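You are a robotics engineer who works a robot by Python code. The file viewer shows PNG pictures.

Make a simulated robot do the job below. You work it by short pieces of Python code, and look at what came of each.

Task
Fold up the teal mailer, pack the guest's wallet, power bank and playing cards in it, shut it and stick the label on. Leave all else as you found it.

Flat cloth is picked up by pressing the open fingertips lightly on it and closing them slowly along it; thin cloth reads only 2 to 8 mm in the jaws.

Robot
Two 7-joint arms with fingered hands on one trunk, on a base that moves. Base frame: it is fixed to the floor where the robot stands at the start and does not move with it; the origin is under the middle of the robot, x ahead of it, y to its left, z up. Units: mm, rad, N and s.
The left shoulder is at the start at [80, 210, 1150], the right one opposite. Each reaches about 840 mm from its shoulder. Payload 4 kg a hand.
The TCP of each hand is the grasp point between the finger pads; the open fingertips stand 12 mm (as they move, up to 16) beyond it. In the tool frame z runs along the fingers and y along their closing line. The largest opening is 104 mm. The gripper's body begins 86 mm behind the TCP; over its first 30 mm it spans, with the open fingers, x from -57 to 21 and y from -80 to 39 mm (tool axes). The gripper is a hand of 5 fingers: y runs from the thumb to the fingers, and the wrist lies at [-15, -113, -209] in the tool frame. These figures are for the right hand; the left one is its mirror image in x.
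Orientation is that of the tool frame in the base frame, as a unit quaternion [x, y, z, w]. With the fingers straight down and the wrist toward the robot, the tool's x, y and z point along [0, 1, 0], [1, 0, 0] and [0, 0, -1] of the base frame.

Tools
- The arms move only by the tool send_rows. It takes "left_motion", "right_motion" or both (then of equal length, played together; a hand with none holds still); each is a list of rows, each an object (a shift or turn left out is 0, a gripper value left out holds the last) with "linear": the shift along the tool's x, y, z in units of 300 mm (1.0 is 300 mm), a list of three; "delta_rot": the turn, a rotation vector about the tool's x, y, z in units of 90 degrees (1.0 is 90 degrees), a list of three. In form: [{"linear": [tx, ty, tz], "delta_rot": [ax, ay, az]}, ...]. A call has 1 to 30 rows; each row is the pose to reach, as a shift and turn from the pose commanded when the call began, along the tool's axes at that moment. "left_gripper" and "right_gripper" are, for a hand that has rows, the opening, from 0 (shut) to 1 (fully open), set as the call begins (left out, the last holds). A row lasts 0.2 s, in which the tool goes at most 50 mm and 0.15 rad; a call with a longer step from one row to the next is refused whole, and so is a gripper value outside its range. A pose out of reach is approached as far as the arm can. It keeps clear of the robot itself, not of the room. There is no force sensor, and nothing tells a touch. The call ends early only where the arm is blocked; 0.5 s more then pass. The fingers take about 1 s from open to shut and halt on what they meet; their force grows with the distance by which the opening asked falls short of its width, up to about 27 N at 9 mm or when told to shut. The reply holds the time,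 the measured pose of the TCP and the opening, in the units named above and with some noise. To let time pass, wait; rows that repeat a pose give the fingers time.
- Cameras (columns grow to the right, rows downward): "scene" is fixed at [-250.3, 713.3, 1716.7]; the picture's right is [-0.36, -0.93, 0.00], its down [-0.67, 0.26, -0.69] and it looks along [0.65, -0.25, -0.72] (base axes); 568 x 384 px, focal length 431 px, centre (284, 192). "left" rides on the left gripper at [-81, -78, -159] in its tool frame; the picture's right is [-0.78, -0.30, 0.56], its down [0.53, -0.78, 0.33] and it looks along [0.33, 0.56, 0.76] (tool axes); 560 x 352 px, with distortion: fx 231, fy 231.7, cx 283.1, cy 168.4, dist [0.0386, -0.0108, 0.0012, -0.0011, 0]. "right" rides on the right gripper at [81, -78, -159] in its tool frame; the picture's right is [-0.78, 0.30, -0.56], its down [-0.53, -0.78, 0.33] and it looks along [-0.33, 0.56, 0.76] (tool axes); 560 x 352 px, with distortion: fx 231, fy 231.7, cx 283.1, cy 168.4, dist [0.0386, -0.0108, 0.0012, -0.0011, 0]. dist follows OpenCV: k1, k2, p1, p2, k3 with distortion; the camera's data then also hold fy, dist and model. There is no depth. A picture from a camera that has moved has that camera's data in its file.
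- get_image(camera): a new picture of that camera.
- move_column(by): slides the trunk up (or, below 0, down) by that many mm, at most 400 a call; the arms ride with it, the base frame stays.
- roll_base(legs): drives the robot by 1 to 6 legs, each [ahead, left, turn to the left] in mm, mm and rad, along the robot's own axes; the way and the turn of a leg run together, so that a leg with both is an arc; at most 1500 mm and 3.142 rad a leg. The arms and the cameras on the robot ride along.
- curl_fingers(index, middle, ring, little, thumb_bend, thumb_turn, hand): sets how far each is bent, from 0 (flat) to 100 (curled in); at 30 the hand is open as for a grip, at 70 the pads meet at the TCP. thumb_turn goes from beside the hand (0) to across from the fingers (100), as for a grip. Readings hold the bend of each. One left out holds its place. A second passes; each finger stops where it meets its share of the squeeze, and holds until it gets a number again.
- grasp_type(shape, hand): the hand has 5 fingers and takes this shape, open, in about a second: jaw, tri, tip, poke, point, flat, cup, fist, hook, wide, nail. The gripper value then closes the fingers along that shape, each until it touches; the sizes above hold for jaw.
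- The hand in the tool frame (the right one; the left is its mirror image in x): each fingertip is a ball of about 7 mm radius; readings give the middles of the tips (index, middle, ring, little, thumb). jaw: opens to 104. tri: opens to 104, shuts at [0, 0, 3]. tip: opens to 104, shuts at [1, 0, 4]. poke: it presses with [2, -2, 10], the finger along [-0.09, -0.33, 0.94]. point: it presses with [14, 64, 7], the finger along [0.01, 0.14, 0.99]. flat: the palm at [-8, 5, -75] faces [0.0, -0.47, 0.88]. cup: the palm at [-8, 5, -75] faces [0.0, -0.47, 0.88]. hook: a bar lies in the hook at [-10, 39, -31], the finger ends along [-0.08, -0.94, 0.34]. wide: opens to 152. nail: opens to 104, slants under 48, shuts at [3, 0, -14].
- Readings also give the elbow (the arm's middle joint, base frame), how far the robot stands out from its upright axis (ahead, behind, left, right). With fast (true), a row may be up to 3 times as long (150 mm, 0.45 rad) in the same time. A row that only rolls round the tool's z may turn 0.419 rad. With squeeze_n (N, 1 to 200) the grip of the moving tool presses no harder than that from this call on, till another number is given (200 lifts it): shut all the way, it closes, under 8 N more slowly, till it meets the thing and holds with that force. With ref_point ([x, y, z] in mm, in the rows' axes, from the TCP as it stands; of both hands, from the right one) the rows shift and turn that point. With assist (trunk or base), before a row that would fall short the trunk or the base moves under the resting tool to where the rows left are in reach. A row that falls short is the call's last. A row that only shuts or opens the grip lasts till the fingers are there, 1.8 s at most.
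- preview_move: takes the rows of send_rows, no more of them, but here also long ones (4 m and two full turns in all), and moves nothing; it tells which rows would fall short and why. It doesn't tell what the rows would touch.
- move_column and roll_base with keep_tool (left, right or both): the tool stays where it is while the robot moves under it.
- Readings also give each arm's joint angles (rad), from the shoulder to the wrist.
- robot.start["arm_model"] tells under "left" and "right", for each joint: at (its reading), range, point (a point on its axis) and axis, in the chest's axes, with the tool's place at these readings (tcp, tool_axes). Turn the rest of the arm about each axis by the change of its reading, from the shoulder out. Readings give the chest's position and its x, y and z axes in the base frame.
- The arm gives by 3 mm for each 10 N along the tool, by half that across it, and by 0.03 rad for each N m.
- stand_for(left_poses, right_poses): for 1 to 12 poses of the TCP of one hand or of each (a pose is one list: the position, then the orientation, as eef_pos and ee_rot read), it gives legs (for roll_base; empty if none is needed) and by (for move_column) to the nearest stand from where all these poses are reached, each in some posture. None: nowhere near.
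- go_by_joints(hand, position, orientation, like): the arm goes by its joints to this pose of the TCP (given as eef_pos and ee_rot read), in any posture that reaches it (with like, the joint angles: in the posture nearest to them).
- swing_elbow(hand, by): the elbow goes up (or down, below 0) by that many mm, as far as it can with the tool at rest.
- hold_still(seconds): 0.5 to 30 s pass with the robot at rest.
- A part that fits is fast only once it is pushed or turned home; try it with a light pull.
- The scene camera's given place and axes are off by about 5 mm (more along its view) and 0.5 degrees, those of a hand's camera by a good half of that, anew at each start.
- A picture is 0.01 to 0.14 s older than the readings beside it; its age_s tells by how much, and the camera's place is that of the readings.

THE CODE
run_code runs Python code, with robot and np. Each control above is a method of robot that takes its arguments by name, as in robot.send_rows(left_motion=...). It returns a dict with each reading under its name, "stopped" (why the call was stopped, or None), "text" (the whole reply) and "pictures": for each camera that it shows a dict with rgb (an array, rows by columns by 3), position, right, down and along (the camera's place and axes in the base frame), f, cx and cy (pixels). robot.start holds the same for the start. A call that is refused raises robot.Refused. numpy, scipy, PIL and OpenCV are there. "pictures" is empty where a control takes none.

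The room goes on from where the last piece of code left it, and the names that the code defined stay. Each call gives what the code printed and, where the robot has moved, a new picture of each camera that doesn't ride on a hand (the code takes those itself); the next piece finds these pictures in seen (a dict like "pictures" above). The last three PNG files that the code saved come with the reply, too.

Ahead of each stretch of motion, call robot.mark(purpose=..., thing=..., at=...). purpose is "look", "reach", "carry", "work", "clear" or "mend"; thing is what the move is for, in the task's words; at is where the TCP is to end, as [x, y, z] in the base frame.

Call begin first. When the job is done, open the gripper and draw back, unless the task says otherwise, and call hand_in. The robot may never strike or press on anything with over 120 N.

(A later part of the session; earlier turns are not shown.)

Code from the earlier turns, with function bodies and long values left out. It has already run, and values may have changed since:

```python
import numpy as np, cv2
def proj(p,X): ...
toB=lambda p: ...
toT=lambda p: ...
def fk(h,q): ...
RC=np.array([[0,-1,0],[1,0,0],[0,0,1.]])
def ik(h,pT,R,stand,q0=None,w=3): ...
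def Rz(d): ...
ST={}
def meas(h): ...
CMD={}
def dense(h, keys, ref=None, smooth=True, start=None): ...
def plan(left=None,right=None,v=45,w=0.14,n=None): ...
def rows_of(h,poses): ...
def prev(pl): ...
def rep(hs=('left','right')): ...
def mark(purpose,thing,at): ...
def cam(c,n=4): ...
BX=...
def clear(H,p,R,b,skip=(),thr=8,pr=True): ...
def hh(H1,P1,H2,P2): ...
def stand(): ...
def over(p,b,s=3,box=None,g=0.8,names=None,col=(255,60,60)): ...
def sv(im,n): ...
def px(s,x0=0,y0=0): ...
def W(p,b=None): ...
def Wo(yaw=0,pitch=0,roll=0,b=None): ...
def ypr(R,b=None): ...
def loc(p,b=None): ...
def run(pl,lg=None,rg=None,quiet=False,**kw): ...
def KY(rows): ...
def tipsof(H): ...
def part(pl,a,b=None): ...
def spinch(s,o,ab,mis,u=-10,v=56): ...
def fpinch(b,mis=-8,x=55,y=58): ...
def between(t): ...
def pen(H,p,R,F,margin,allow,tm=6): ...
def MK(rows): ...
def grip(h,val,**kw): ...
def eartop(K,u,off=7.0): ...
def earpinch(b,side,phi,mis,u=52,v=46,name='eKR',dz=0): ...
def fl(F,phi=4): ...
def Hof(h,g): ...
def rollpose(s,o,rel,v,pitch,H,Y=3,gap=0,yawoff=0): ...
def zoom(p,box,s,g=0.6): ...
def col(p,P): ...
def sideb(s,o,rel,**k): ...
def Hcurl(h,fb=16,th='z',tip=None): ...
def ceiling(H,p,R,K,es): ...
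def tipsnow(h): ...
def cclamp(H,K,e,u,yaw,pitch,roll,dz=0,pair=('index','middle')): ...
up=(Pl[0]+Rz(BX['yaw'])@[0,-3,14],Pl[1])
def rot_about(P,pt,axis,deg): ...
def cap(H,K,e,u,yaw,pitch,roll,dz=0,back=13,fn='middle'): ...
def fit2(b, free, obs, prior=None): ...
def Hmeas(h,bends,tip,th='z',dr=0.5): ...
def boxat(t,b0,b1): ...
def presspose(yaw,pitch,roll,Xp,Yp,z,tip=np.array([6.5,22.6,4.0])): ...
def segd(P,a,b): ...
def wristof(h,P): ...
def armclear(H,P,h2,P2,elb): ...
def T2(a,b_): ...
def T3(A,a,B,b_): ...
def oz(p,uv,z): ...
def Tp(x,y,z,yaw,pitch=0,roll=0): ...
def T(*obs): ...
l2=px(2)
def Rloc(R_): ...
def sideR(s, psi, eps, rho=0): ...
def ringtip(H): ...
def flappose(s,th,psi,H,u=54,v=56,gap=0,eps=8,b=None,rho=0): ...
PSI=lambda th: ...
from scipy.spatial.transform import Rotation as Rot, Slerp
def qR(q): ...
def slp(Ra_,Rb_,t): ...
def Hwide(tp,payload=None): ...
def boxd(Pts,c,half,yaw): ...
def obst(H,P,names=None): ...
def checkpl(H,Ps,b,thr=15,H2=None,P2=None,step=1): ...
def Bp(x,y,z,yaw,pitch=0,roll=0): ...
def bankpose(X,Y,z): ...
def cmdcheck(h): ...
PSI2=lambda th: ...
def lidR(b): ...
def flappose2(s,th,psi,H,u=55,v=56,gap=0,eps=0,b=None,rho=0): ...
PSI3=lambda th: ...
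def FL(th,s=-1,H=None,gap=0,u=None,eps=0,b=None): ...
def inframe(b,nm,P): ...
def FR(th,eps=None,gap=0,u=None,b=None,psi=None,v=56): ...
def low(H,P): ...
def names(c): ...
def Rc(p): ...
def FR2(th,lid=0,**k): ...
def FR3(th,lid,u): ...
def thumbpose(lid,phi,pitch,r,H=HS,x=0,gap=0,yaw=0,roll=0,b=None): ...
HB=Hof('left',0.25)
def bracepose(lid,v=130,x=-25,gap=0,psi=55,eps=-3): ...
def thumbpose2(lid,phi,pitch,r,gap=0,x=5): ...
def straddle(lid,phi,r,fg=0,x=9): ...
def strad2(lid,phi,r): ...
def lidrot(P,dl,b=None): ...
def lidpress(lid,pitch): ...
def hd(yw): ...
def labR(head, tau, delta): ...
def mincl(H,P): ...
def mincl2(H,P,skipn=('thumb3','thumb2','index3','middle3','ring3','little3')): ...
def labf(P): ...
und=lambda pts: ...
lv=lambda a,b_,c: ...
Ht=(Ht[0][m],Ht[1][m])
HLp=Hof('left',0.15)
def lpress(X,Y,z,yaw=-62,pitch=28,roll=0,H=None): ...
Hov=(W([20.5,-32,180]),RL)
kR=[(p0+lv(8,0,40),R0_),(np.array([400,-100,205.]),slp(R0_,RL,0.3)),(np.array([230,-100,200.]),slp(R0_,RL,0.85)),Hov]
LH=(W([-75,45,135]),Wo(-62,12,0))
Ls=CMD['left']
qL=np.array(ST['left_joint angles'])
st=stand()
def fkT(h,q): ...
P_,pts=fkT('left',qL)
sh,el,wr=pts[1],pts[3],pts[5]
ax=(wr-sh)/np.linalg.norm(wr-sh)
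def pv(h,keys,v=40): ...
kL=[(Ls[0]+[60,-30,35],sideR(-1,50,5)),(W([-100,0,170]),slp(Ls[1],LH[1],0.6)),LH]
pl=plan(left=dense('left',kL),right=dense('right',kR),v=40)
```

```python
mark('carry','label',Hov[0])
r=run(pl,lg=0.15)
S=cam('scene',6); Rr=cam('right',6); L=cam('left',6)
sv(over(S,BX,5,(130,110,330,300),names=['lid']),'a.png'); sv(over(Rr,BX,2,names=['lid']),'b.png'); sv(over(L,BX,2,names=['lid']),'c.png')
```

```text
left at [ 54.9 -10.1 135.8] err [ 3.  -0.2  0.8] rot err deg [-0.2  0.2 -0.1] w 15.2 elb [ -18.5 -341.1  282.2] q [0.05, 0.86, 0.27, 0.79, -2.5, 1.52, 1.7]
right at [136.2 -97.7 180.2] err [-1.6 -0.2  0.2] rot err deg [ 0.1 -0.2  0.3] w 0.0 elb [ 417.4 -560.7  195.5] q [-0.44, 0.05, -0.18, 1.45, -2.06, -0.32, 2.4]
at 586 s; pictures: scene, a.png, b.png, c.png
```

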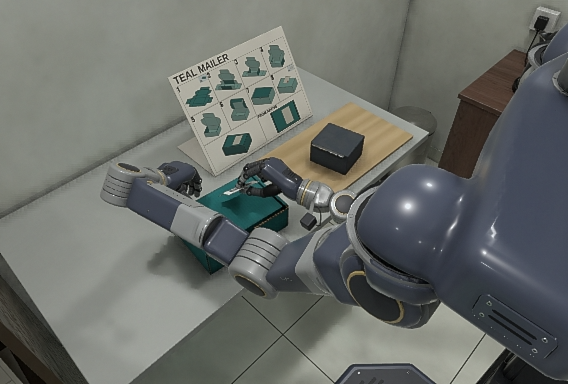

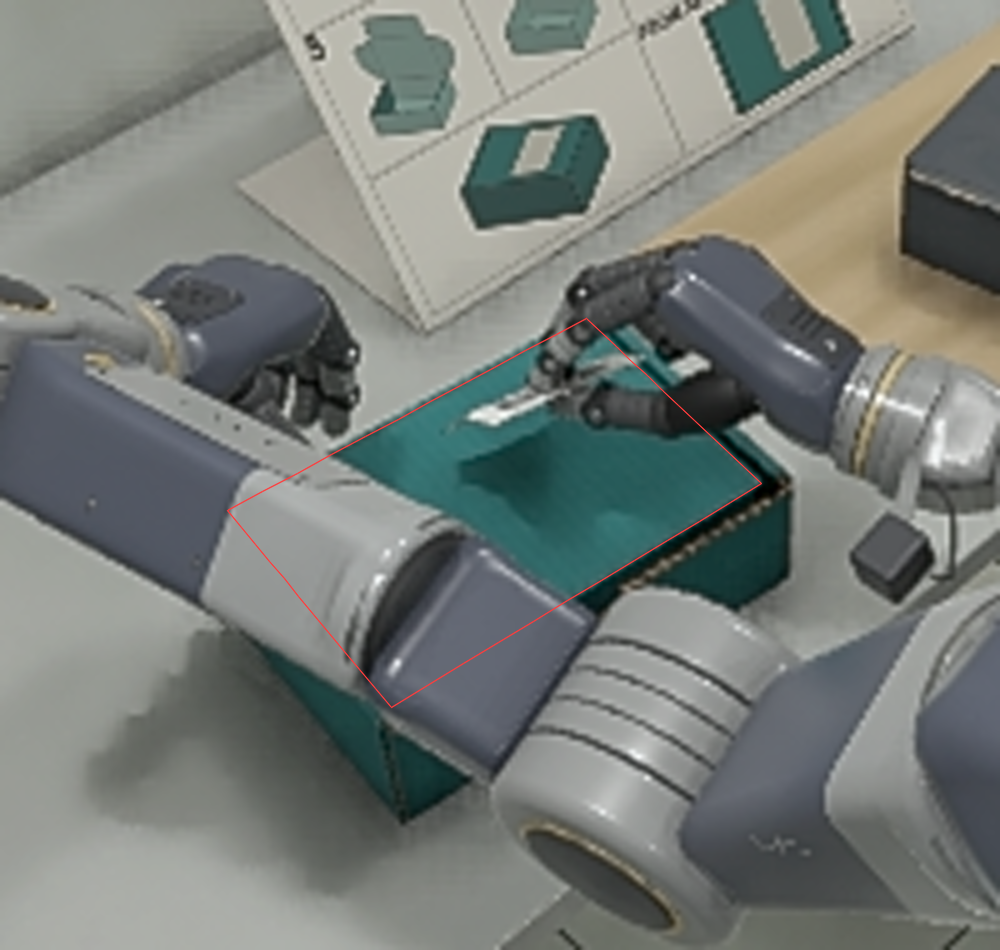

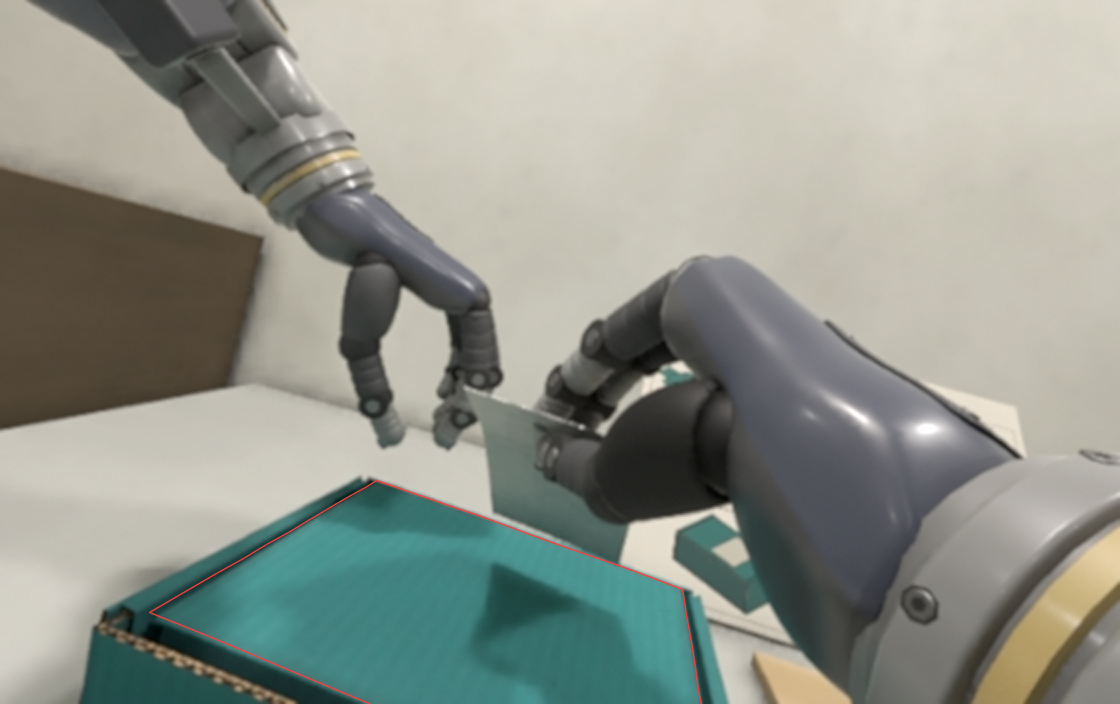

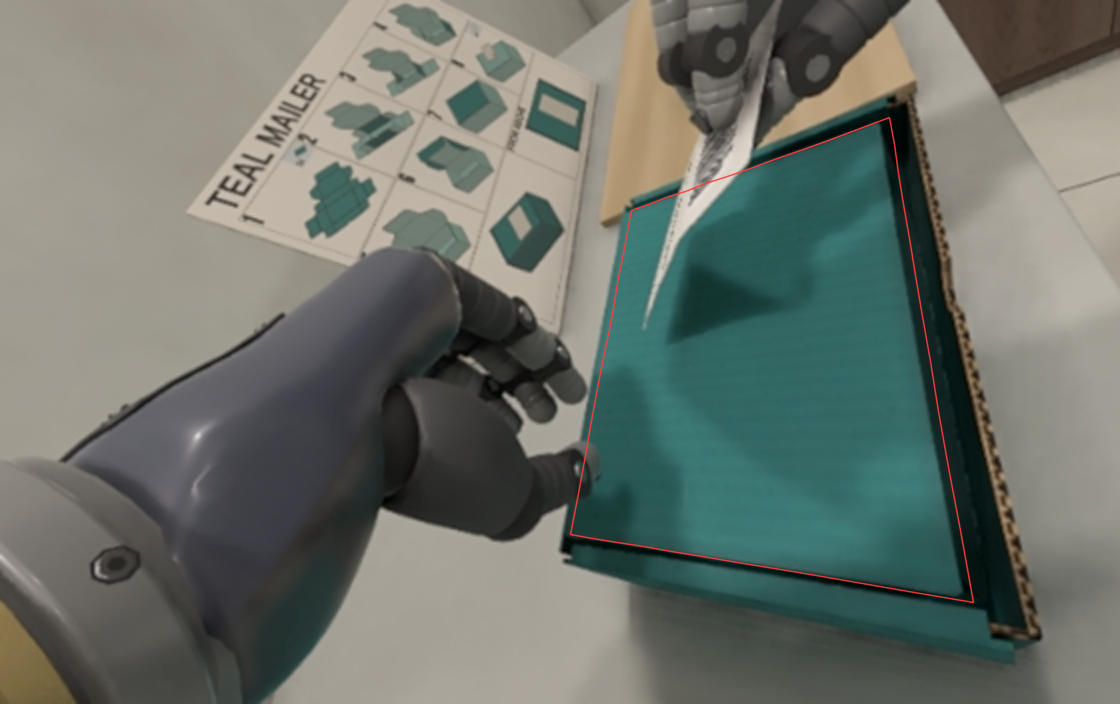

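```python
sv(zoom(Rr,(215,175,335,295),8),'a.png'); sv(zoom(L,(300,0,420,180),6),'b.png'); sv(zoom(S,(210,165,280,210),14),'c.png')
```

```text
at 586 s; pictures: a.png, b.png, c.png
```

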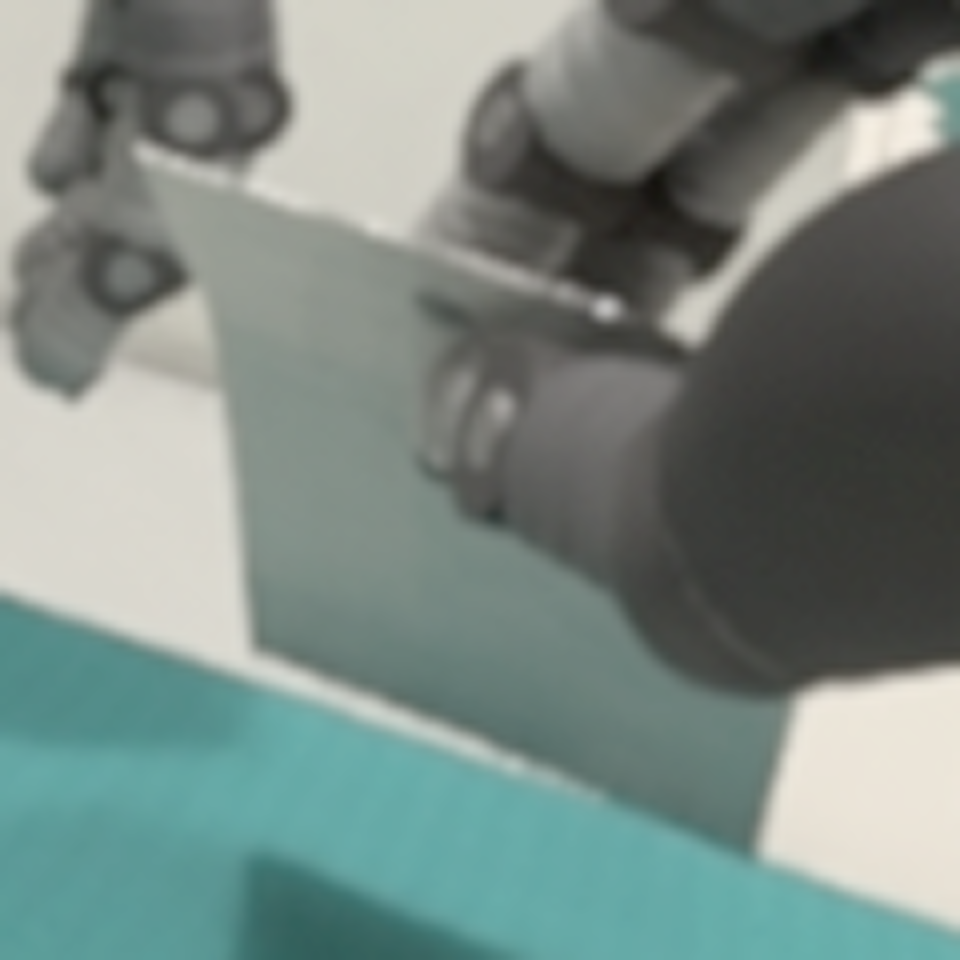

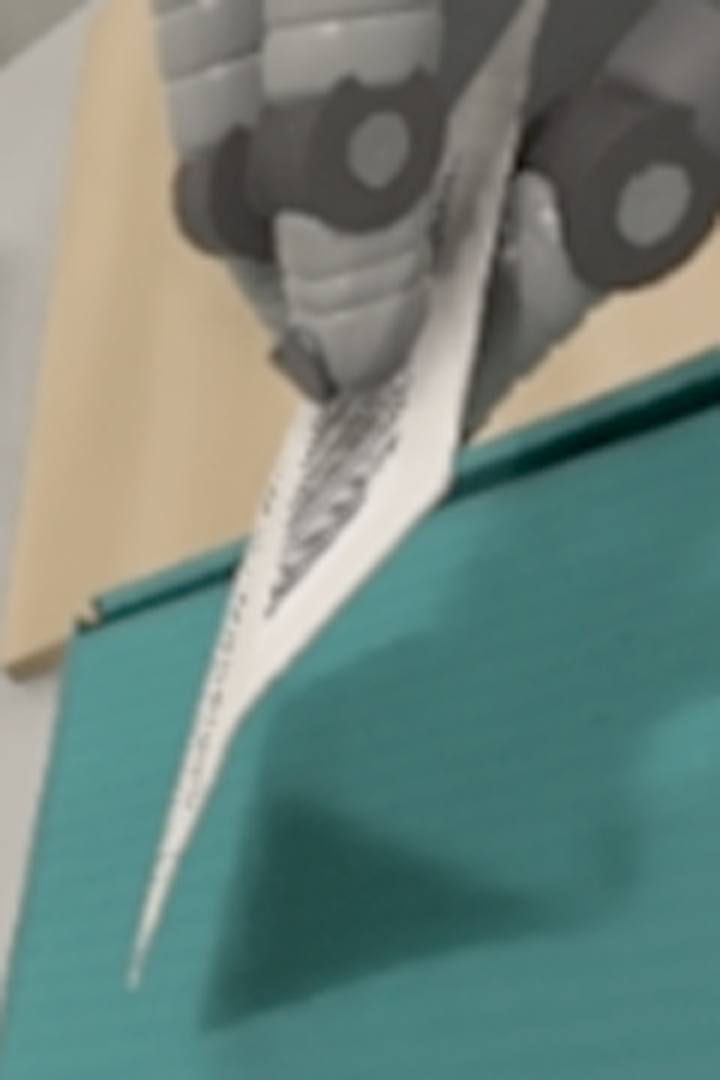

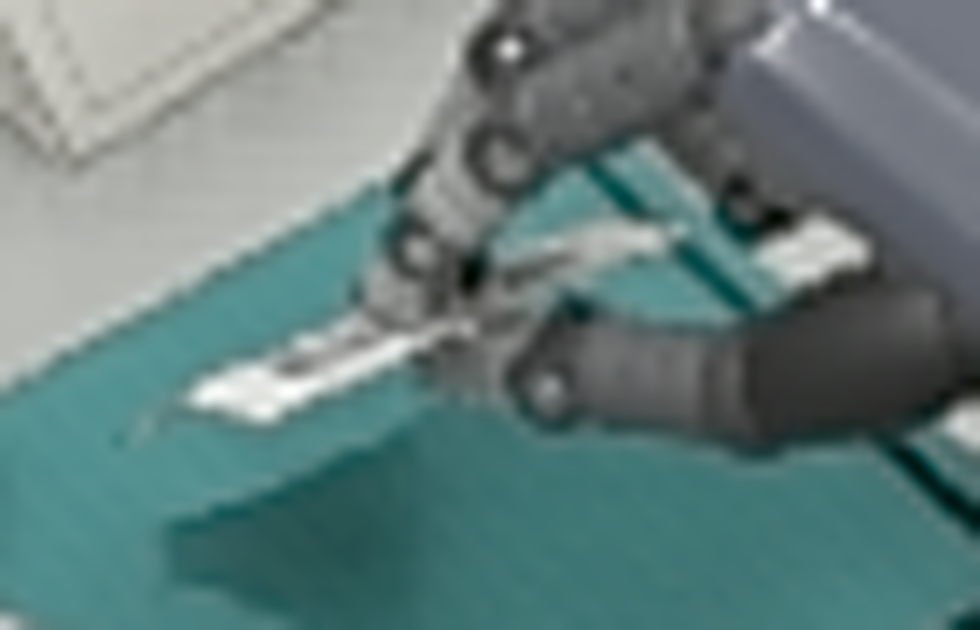

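```python
pa=px(8,215,175); pb=px(6,300,0); pc=px(14,210,165)
NL=T((Rr,pa(131,147)),(L,pb(452,493))); FLf=T((Rr,pa(256,648)),(L,pb(132,990))); 
NL2=T((Rr,pa(131,147)),(S,pc(268,420))); FL2=T((Rr,pa(256,648)),(S,pc(125,445))); NR=T((L,pb(548,-8)),(S,pc(688,232)))
for nm,(P,e) in dict(NL=NL,NL2=NL2,FL=FLf,FL2=FL2,NR=NR).items(): print(nm,loc(P).round(1),e)
print(np.linalg.norm(NL[0]-FLf[0]))
# far right corner: on the right camera's ray, 79 mm from the far left one, at about the same height
for z in (100,104,108,112,116): P=oz(Rr,pa(752,862),z); print(z,loc(P).round(1),np.linalg.norm(P-FLf[0]).round(1))
print(loc(meas('right')[0]))
# lid corners as the hand cameras see them
for p_,uv in [(Rr,l2(150,612)),(Rr,l2(685,589)),(L,l2(964,596)),(L,l2(884,121)),(L,l2(630,210))]: print(loc(oz(p_,uv,81)).round(1))
```

```text
NL [-22.9 -43.6 187.2] [0.4 0.4]
NL2 [-22.2 -46.4 187.4] [0. 0.]
FL [-12.9  36.3 106. ] [0.1 0.1]
FL2 [-10.7  28.4 110.4] [1. 1.]
NR [ 56.3 -50.7 183.7] [0.5 0.5]
114.40777945576951
100 [ 62.4  38.2 100. ] 75.5
104 [ 61.6  30.  104. ] 74.8
108 [ 60.9  21.6 108. ] 75.3
112 [ 60.1  13.3 112. ] 76.8
116 [ 59.4   5.  116. ] 79.4
[ 18.9 -32.4 180.2]
[-104.3  -73.3   81. ]
[109.4  78.5  81. ]
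[-106.8  -68.6   81. ]
[102.8 -68.1  81. ]
[107.   79.3  81. ]
at 586 s; pictures: none, as the robot has not moved
```

```python
Fc=W([24.7,33.2,105.]); edge=W([76.8,-6.7,-2.7])-W([0,0,0]); ex=W([1,0,0])-W([0,0,0])
Rfix=Rot.align_vectors([ex],[edge/np.linalg.norm(edge)])[0].as_matrix(); print(Rot.from_matrix(Rfix).as_rotvec(degrees=True))
pm,Rm_=meas('right'); e_=pm-CMD['right'][0]
rel=Rfix@(Fc-pm); print(Rz(-BX['yaw'])@rel)
RL2=Rfix@CMD['right'][1]
P1=(W([20.5,60.5,87])-rel-e_,RL2); print(loc(P1[0]),mincl(Ht,P1),hh(Ht,P1,HLp,CMD['left']))
pl=plan(right=dense('right',[P1]),v=12); prev(pl)
mark('carry','label',P1[0]); r=run(pl)
S=cam('scene',6); Rr=cam('right',6); L=cam('left',6)
def drawlab(im,p_,s,box):
    c=np.array([W([20.5+a,2+b_,81.5]) for a,b_ in [(-38.5,-58.5),(38.5,-58.5),(38.5,58.5),(-38.5,58.5)]])
    for a,c2 in zip(c,np.roll(c,-1,0)):
        uv=(proj(p_,toB(a+np.linspace(0,1,10)[:,None]*(c2-a)))-box[:2]+.5)*s
        cv2.polylines(im,[uv.astype(np.int32)],False,(255,255,0),1,cv2.LINE_AA)
    return im
bx1=(150,160,370,352); bx2=(260,30,530,330)
sv(drawlab(over(Rr,BX,5,bx1,names=['lid']),Rr,5,bx1),'b.png'); sv(drawlab(over(L,BX,3,bx2,names=['lid']),L,3,bx2),'c.png')
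```

```text
[-0.2 -2.   5. ]
[  2.7  66.  -75.1]
[ 19.4  -5.1 161.9] lid:57(thumb3) (59, np.str_('index3'), np.str_('index1'))
preview 3 rows: every row is in reach
right fingertips at the last pose, as now bent (base frame): [[448.0, 570.0, 1007.0], [459.0, 559.0, 1002.0], [440.0, 498.0, 1029.0], [446.0, 486.0, 1027.0], [447.0, 562.0, 995.0]]
right at [140.3 -70.7 162.5] err [ 0.5 -0.1  0.6] rot err deg [-0.1 -0.   0.1] w 0.0 elb [ 410.  -537.5  191.5] q [-0.22, 0.12, -0.3, 1.34, -2.61, -0.2, 2.95]
at 587 s; pictures: scene, b.png, c.png
```

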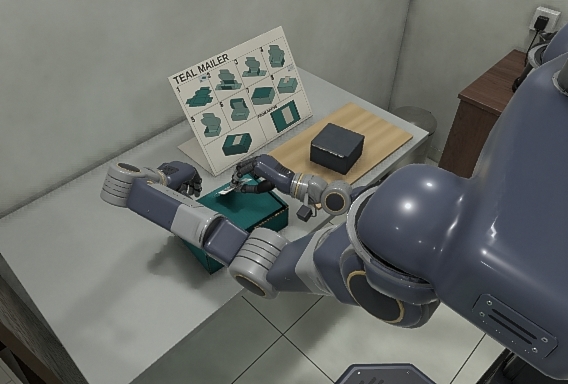

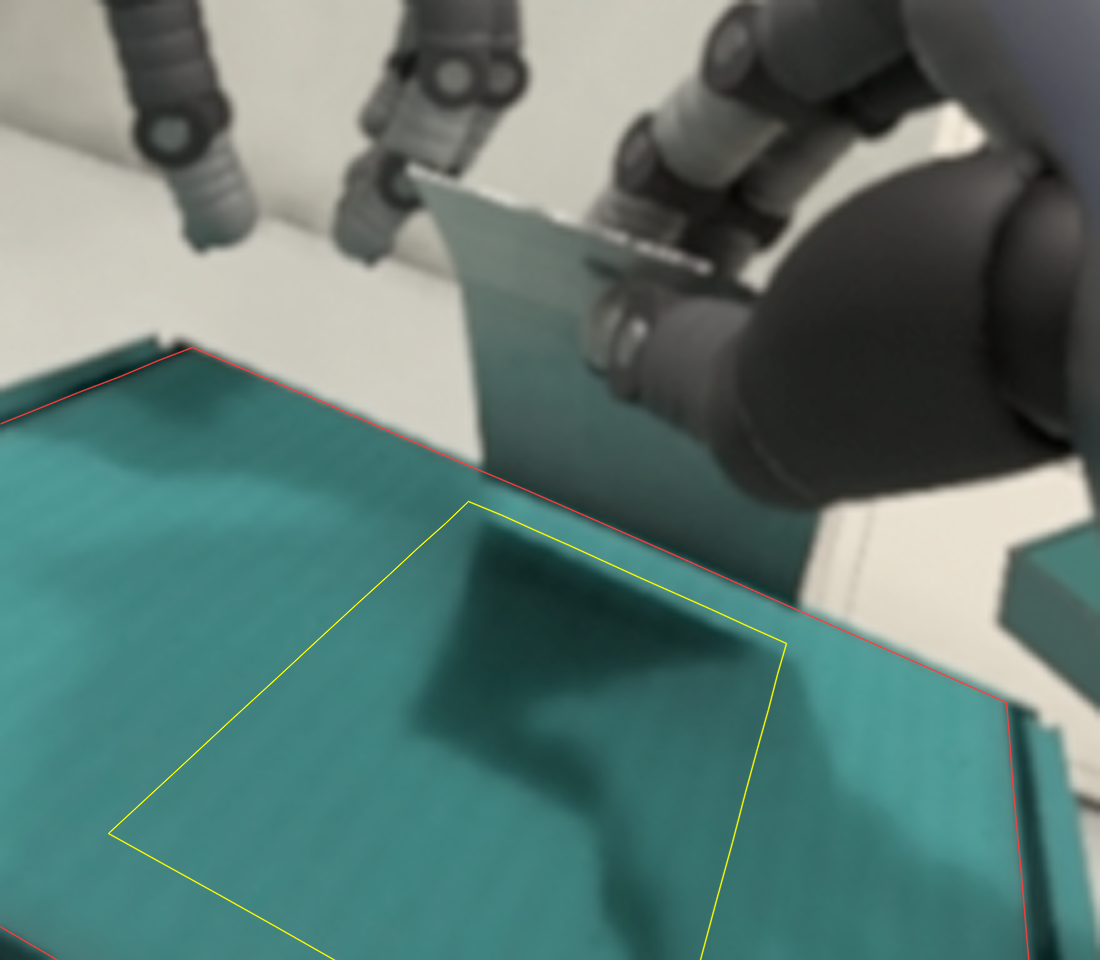

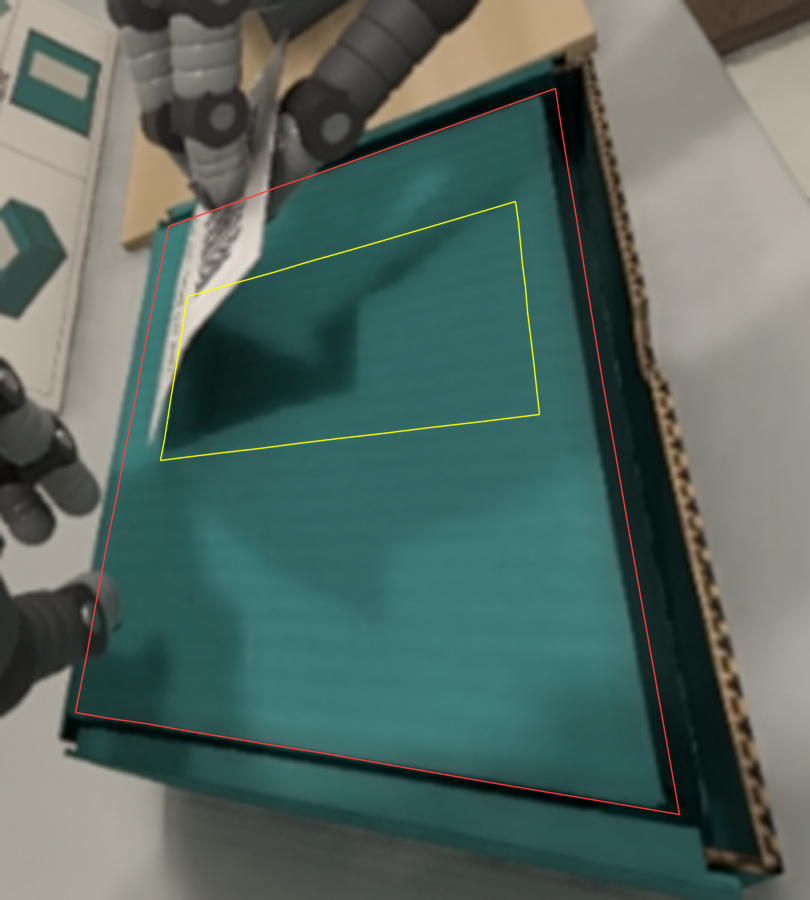

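```python
e_=meas('right')[0]-CMD['right'][0]
arc=[(48.7,100),(40,100.3),(30,100),(20,99.3),(10.5,98)]
keys=[(W([20.5-2.7,60.5-c*np.cos(np.radians(g)),81.5+c*np.sin(np.radians(g))])-e_,CMD['right'][1]) for g,c in arc]
Htc=Hof('right',0.0); m=~np.isin(Htc[1],['ring3','ring2','little3','little2']); Htc=(Htc[0][m],Htc[1][m])
for P in keys: print(loc(P[0]).round(1),clear(Htc,*P,BX,thr=15),obst(Htc,P))
pl=plan(right=dense('right',keys),v=10); prev(pl)
```

```text
[ 17.3  -5.4 156. ]  {'disp': (206, 'wrist'), 'label': (182, 'wrist'), 'card': 242}
[ 17.3 -16.3 145.3]  {'disp': (209, 'wrist'), 'label': (186, 'wrist'), 'card': 246}
[ 17.3 -26.  130.9]  {'disp': (211, 'wrist'), 'label': (189, 'wrist'), 'card': 247}
[ 17.3 -32.7 114.8]  {'disp': (212, 'wrist'), 'label': (191, 'wrist'), 'card': 244}
[ 17.3 -35.8  98.7] F:11(thumb2) lid:3(thumb3) tuck:7(thumb2) {'disp': (212, 'wrist'), 'label': (191, 'wrist'), 'card': 239}
preview 9 rows: every row is in reach
right fingertips at the last pose, as now bent (base frame): [[418.0, 562.0, 944.0], [429.0, 552.0, 939.0], [410.0, 490.0, 966.0], [416.0, 479.0, 964.0], [418.0, 555.0, 932.0]]
at 587 s; pictures: scene
```

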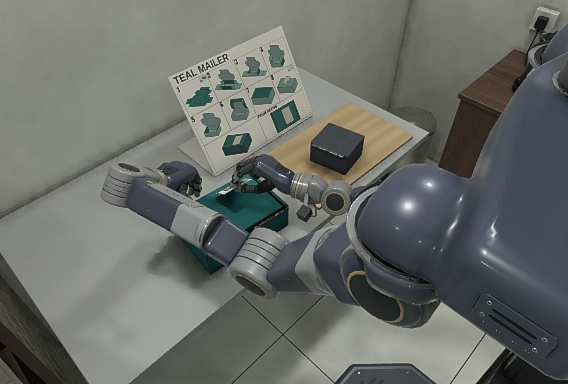

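```python
arc[-1]=(11.5,98.2)
keys=[(W([20.5-2.7,60.5-c*np.cos(np.radians(g)),81.5+c*np.sin(np.radians(g))])-e_,CMD['right'][1]) for g,c in arc]
pl=plan(right=dense('right',keys),v=10)
mark('carry','label',keys[-1][0]); r=run(pl)
S=cam('scene',6); Rr=cam('right',6); L=cam('left',6)
bx1=(130,130,370,330)
sv(drawlab(over(Rr,BX,5,bx1,names=['lid']),Rr,5,bx1),'b.png'); sv(drawlab(over(L,BX,3,bx2,names=['lid']),L,3,bx2),'c.png')
```

```text
right at [ 134.  -101.6  101.8] err [-0.3 -0.9  1.4] rot err deg [-0.1  0.1  0.2] w 0.0 elb [ 420.1 -550.8  193.3] q [-0.04, 0.08, -0.57, 1.19, -2.66, -0.42, 3.03]
at 589 s; pictures: scene, b.png, c.png
```

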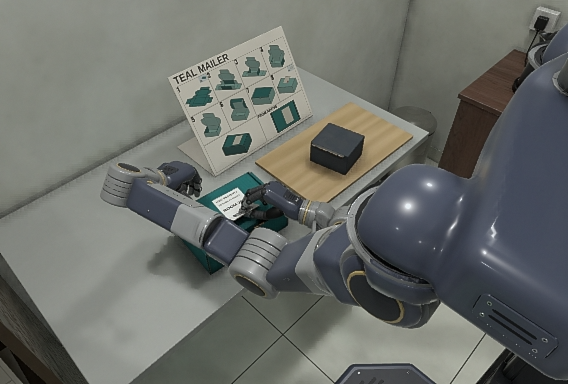

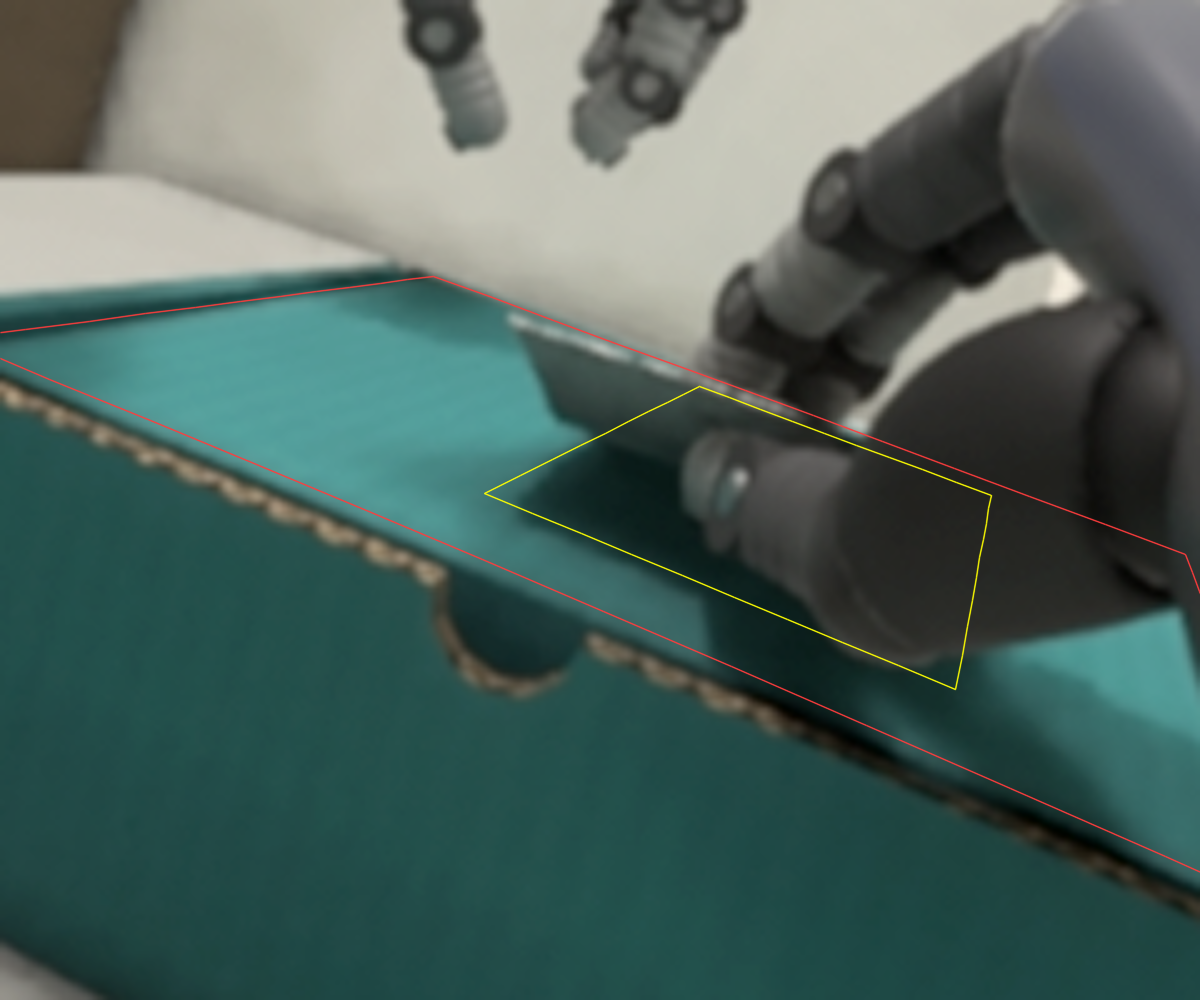

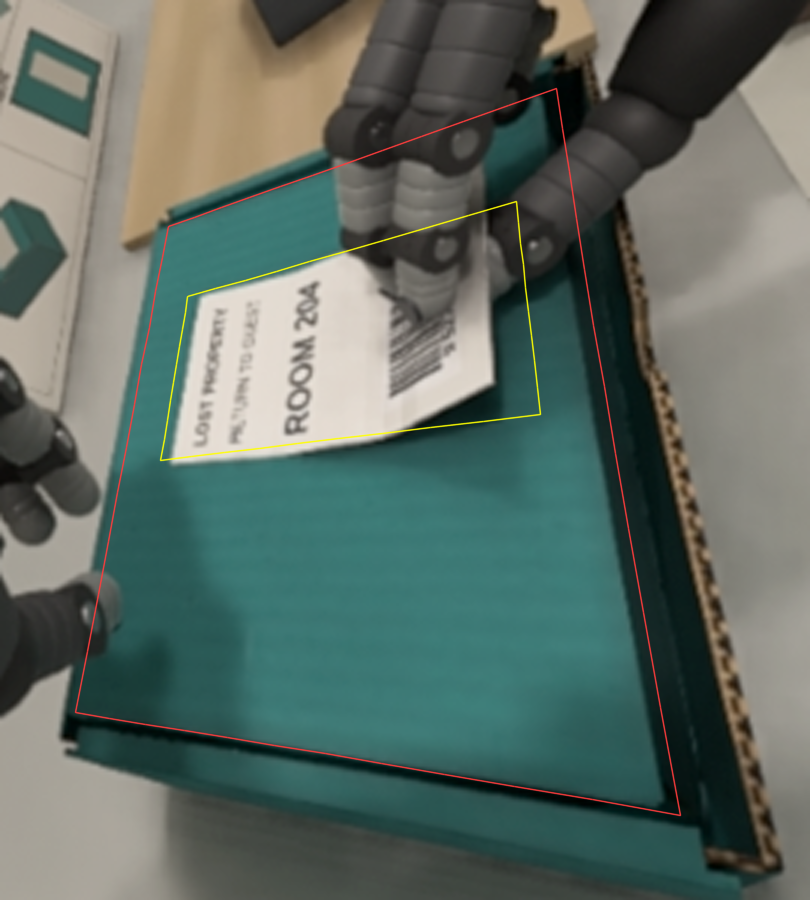

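```python
for uv in [(171,463),(199,296)]: print(loc(oz(L,px(3,260,30)(*uv),81.5)).round(1))
tl=tipsnow('left')[1]; print(tl.round(1))
Pc,nm=lpress(30,42,81.8,yaw=-68,pitch=2); print(nm,loc(Pc[0]).round(1),[loc(Pc[0]+Pc[1]@q).round(0) for q in tl],hh(HLp,Pc,Htc,CMD['right']))
eL=np.array([2.5,0,1.0])
Pp=(Pc[0]-eL+[0,0,-3],Pc[1]); Pa=(Pc[0]-eL+[-3,0,12],Pc[1])
pl=plan(left=dense('left',[(Pc[0]+[-40,4,36],Pc[1]),Pa]),v=28); pl['left']+=[(Pc[0]-eL+[0,0,4],Pc[1]),(Pc[0]-eL,Pc[1]),Pp]
print([hh(HLp,P,Htc,CMD['right'])[0] for P in pl['left']]); prev(pl)
```

```text
[-19.9  55.7  81.5]
[57.2 54.7 81.5]
[[ -7.3  16.3   2.8]
 [ 10.4  15.8   2.6]
 [ 27.3  16.8  -1.2]
 [ 41.5  18.1 -13.2]
 [ -1.4 -13.7   1.5]]
thumb3 [16.7 33.9 93.2] [array([35., 33., 91.]), array([28., 49., 91.]), array([22., 66., 95.]), array([ 17.,  79., 107.]), array([ 5., 28., 91.])] (39, np.str_('thumb3'), np.str_('middle3'))
[75, 56, 43, 42, 40, 40, 40]
preview 7 rows: every row is in reach
left fingertips at the last pose, as now bent (base frame): [[493.0, 564.0, 929.0], [506.0, 574.0, 929.0], [519.0, 585.0, 933.0], [531.0, 594.0, 945.0], [478.0, 591.0, 929.0]]
at 589 s; pictures: scene
```

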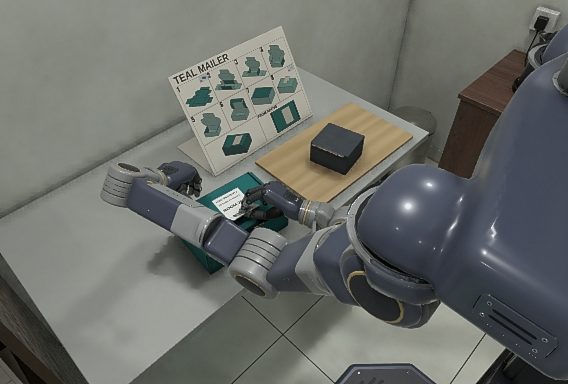

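```python
n_=len(pl['left']); pR0=CMD['right']; sh_=W([0,4,0])-W([0,0,0])
pl['right']=[(pR0[0]+sh_*min(1,(i+1)/2),pR0[1]) for i in range(n_)]
mark('work','label',Pp[0]); r=run(pl)
L=cam('left',4); Rr=cam('right',4)
sv(drawlab(over(L,BX,2,names=['lid']),L,2,(0,0)),'c.png'); sv(zoom(Rr,bx1,5),'b.png')
```

```text
left at [142.4 -32.4  91.6] err [ 3.3 -0.9  2.4] rot err deg [-0.2  0.1  0.1] w 15.2 elb [   2.3 -352.1  276.2] q [-0.07, 0.83, 0.01, 0.76, -2.5, 1.38, 1.83]
right at [135.8 -98.4 102.2] err [ 1.1 -1.6  1.8] rot err deg [-0.1  0.1  0.2] w 0.3 elb [ 424.6 -544.9  193.3] q [0.02, 0.1, -0.64, 1.18, -2.64, -0.42, 3.03]
at 591 s; pictures: scene, c.png, b.png
```

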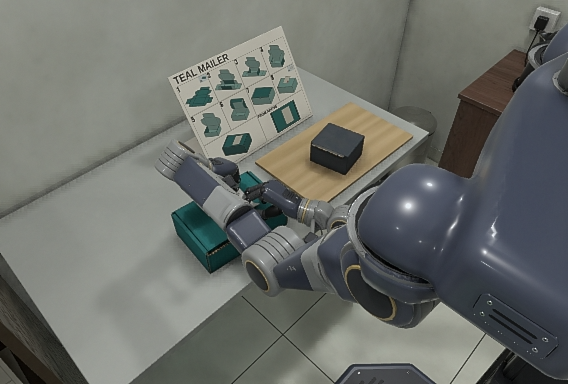

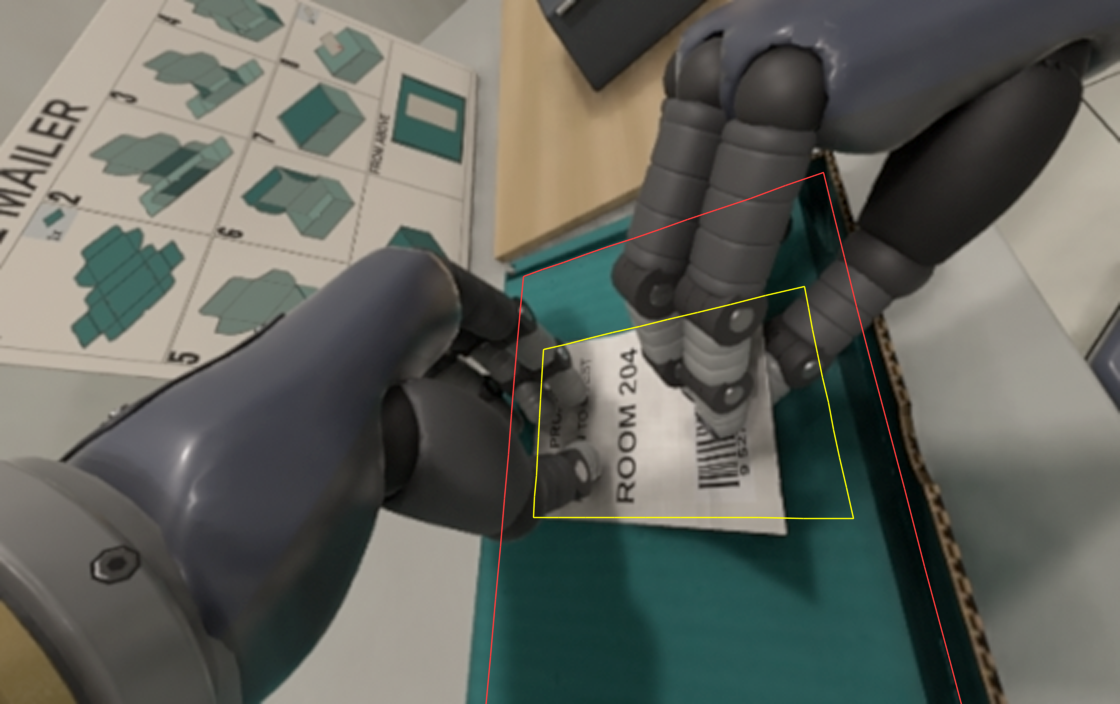

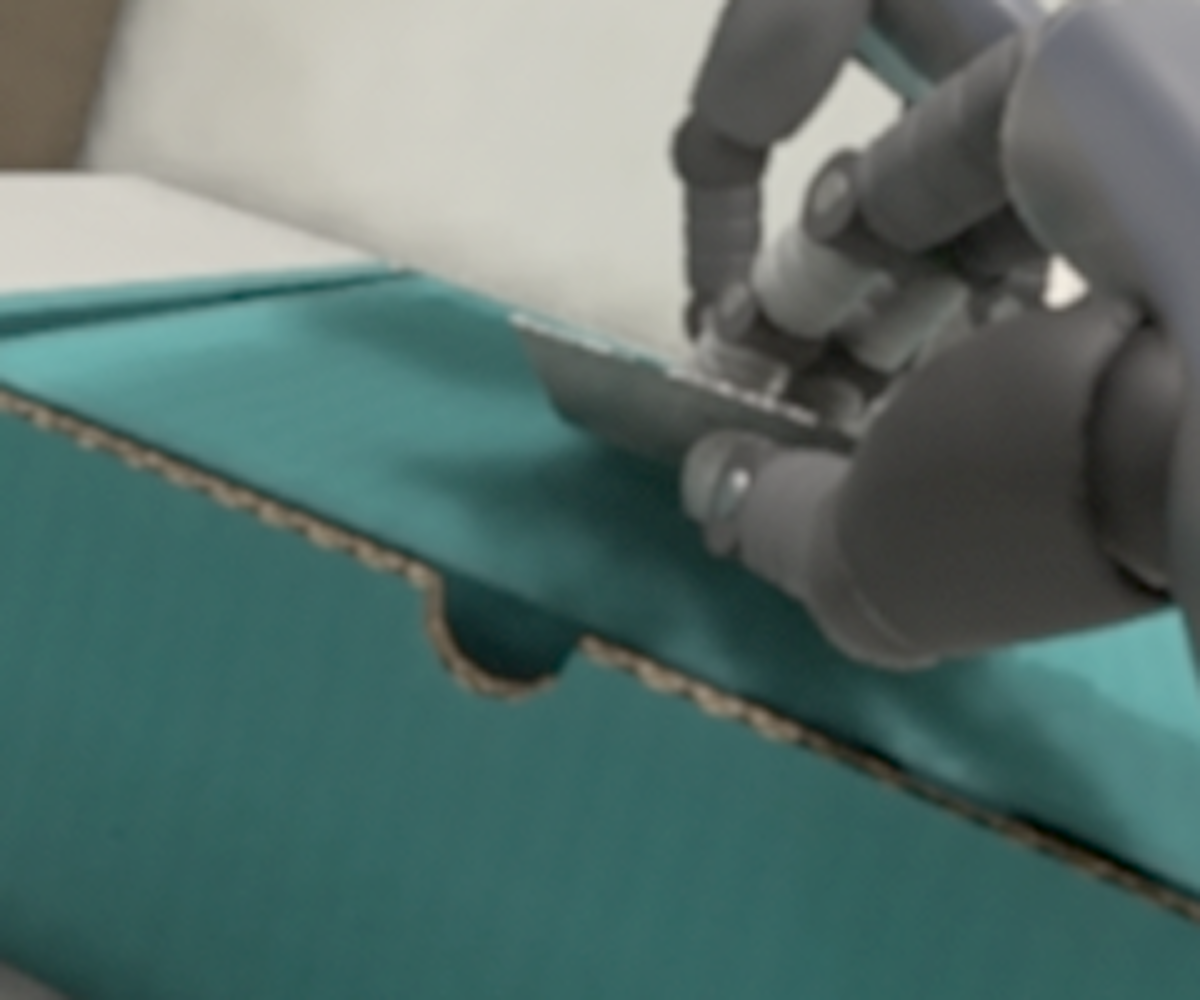

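```python
pR0,RR0=CMD['right']; vb=lambda x,y,z: W([x,y,z])-W([0,0,0])
Ht1=Hof('right',0.12); m=~np.isin(Ht1[1],['ring3','ring2','little3','little2']); Ht1=(Ht1[0][m],Ht1[1][m])
out1=(pR0+vb(4,-16,1),RR0); out2=(pR0+vb(9,-34,4),RR0)
RP=Wo(38,22,0); tt_=tipsof(Ht1)['thumb']
Pn=(W([26,-45,79+tt_[3]])-RP@tt_[:3],RP)
up=(Pn[0]+vb(3,-14,24),slp(RR0,RP,0.7)); ab=(Pn[0]+[0,0,10],RP)
pl=plan(right=dense('right',[out1,out2,up,ab]),v=18); print(len(pl['right']))
for P in pl['right']: print(loc(P[0]).round(0),clear(Ht1,*P,BX,thr=12),hh(Ht1,P,HLp,CMD['left']))
prev(pl)
for dy in (0,-30,-45,-55): print(dy,hh(Ht1,Pn,HLp,(CMD['left'][0]+vb(-8,dy,0),CMD['left'][1])))
```

```text
Traceback (most recent call last):
  File "code355", line 4, in <module>
    RP=Wo(38,22,0); tt_=tipsof(Ht1)['thumb']
                        ~~~~~~^^^^^
  File "code92", line 14, in tipsof
    A,N=H; return {n:A[np.where(N==n+'3')[0][-1]] for n in('index','middle','ring','little','thumb')}
                       ~~~~~~~~~~~~~~~~~~~~~^^^^
IndexError: index -1 is out of bounds for axis 0 with size 0
at 591 s; pictures: none, as the robot has not moved
```

```python
tt_=tipsof(Hof('right',0.12))['thumb']
Pn=(W([26,-45,79+tt_[3]])-RP@tt_[:3],RP)
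up=(Pn[0]+vb(3,-14,24),slp(RR0,RP,0.7)); ab=(Pn[0]+[0,0,10],RP)
pl=plan(right=dense('right',[out1,out2,up,ab]),v=18); print(len(pl['right']))
for P in pl['right']: print(loc(P[0]).round(0),clear(Ht1,*P,BX,thr=12),hh(Ht1,P,HLp,CMD['left']))
prev(pl)
for dy in (0,-30,-45,-55): print(dy,hh(Ht1,Pn,HLp,(CMD['left'][0]+vb(-8,dy,0),CMD['left'][1])))
```

```text
8
[ 20. -42. 101.] F:7(thumb2) lid:1(thumb3) tuck:3(thumb2) (44, np.str_('middle3'), np.str_('thumb3'))
[ 24. -59. 103.] F:3(thumb3) lid:3(thumb3) tuck:4(thumb3) (60, np.str_('middle3'), np.str_('thumb2'))
[ 26. -65. 108.] F:8(thumb3) lid:8(thumb3) tuck:8(thumb3) (63, np.str_('middle3'), np.str_('thenar'))
[ 25. -61. 113.]  (57, np.str_('ring1'), np.str_('palm'))
[ 23. -56. 117.]  (45, np.str_('little1'), np.str_('palm'))
[ 22. -50. 119.]  (32, np.str_('little1'), np.str_('palm'))
[ 20. -41. 112.]  (18, np.str_('little1'), np.str_('palm'))
[ 19. -36. 105.] lid:10(thumb3) (11, np.str_('little1'), np.str_('palm'))
preview 8 rows: every row is in reach
right fingertips at the last pose, as now bent (base frame): [[417.0, 560.0, 947.0], [430.0, 551.0, 946.0], [426.0, 517.0, 1007.0], [434.0, 508.0, 1012.0], [418.0, 547.0, 941.0]]
0 (16, np.str_('little1'), np.str_('index1'))
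-30 (-7, np.str_('ring1'), np.str_('index1'))
-45 (-20, np.str_('ring1'), np.str_('index1'))
-55 (-18, np.str_('middle1'), np.str_('palm'))
at 591 s; pictures: scene
```

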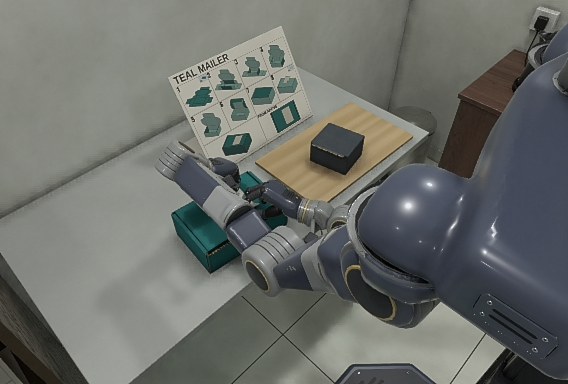

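```python
RP=slp(RR0,Wo(55,35,0),0.6); print(ypr(RP,BX))
Pn=(W([92,-45,79+tt_[3]])-RP@tt_[:3],RP)
out1=(pR0+vb(4,-16,2.5),RR0); out2=(pR0+vb(14,-36,7),RR0); up=(Pn[0]+vb(-35,-22,22),slp(RR0,RP,0.5)); ab=(Pn[0]+[0,0,9],RP)
pl=plan(right=dense('right',[out1,out2,up,ab]),v=20); print(len(pl['right']))
for P in pl['right']+[Pn]: print(loc(P[0]).round(0),clear(Ht1,*P,BX,thr=12),hh(Ht1,P,HLp,CMD['left']),obst(Ht1,P)['disp'])
prev(pl)
for dy in (0,-30,-60,-88): print(dy,hh(Ht1,Pn,HLp,(CMD['left'][0]+vb(-5,dy,0),CMD['left'][1])), armclear(Ht1,Pn,'left',(CMD['left'][0]+vb(-5,dy,0),CMD['left'][1]),toT(ST['left_elbow'])))
print(pv('left',[(CMD['left'][0]+vb(-5,-88,0),CMD['left'][1])]))
```

```text
[45.1 44.4  5.9]
7
[ 20. -43. 102.] F:8(thumb2) lid:2(thumb3) tuck:5(thumb2) (44, np.str_('middle3'), np.str_('thumb2')) (215, 'wrist')
[ 26. -60. 105.] F:5(thumb3) lid:5(thumb3) tuck:6(thumb3) (60, np.str_('middle3'), np.str_('thenar')) (224, 'wrist')
[ 37. -67. 112.] F:11(thumb3) (67, np.str_('middle3'), np.str_('thenar')) (216, 'wrist')
[ 50. -62. 120.]  (63, np.str_('middle3'), np.str_('index1')) (192, 'wrist')
[ 66. -53. 118.]  (59, np.str_('middle3'), np.str_('index1')) (167, 'wrist')
[ 80. -44. 112.]  (56, np.str_('middle3'), np.str_('index1')) (145, 'wrist')
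[ 87. -39. 108.] lid:9(thumb3) sR:11(thumb3) iR:11(thumb3) (56, np.str_('middle3'), np.str_('index1')) (134, 'wrist')
[ 87. -39.  99.] eFR:9(thumb3) lid:-0(thumb3) tuck:10(thumb3) dR:5(thumb3) oR:7(thumb3) sR:2(thumb3) iR:2(thumb3) (57, np.str_('middle3'), np.str_('index1')) (130, 'wrist')
preview 7 rows: every row is in reach
right fingertips at the last pose, as now bent (base frame): [[435.0, 494.0, 951.0], [449.0, 486.0, 949.0], [443.0, 431.0, 992.0], [452.0, 422.0, 994.0], [437.0, 484.0, 941.0]]
0 (60, np.str_('middle3'), np.str_('index1')) (177, 'palm')
-30 (39, np.str_('index3'), np.str_('index1')) (180, 'palm')
-60 (23, np.str_('index3'), np.str_('index1')) (182, 'palm')
-88 (25, np.str_('index3'), np.str_('index1')) (185, 'palm')
(3, 'every row is in reach\nleft ')
at 591 s; pictures: scene
```

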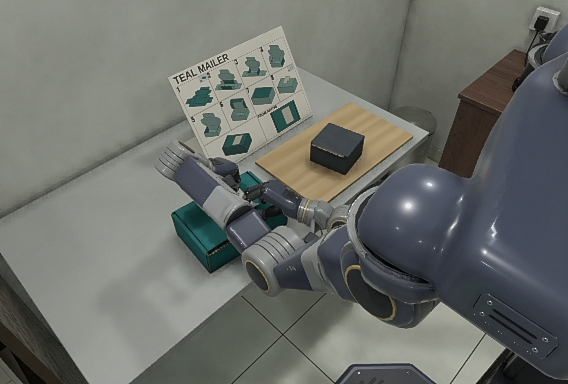

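```python
Pn=(W([86,-45,79+tt_[3]])-RP@tt_[:3],RP); up=(Pn[0]+vb(-32,-22,22),slp(RR0,RP,0.5)); ab=(Pn[0]+[0,0,9],RP)
Lp2=(CMD['left'][0]+[0,0,-2],CMD['left'][1])
mark('clear','label',ab[0])
r=run({'left':[Lp2],'right':[(pR0+[0,0,1.5],RR0)]},quiet=True)
r=grip('right',0.12)
r=run(plan(right=dense('right',[out1,out2,up,ab]),v=20),squeeze_n=200); rep(['left'])
L=cam('left',4); Rr=cam('right',4)
sv(drawlab(over(L,BX,2,names=['lid']),L,2,(0,0)),'c.png'); sv(drawlab(over(Rr,BX,2,names=['lid']),Rr,2,(0,0)),'b.png')
```

```text
right width 16.2 [66.0, 66.0, 95.0, 97.0, 62.0, 100.0]
right at [ 197.2 -112.3  108.9] err [-0.3 -1.2  1.3] rot err deg [ 0.2 -0.   0. ] w 14.1 elb [ 588.1 -439.6  280. ] q [0.91, 0.76, -2.03, 1.44, -1.66, -0.34, 2.56]
left at [142.7 -32.6  91.5] err [ 3.6 -1.1  4.3] rot err deg [-0.1 -0.1 -0.1] w 16.1 elb [   6.9 -352.7  273.7] q [-0.07, 0.83, 0.01, 0.76, -2.5, 1.38, 1.84]
at 597 s; pictures: scene, c.png, b.png
```

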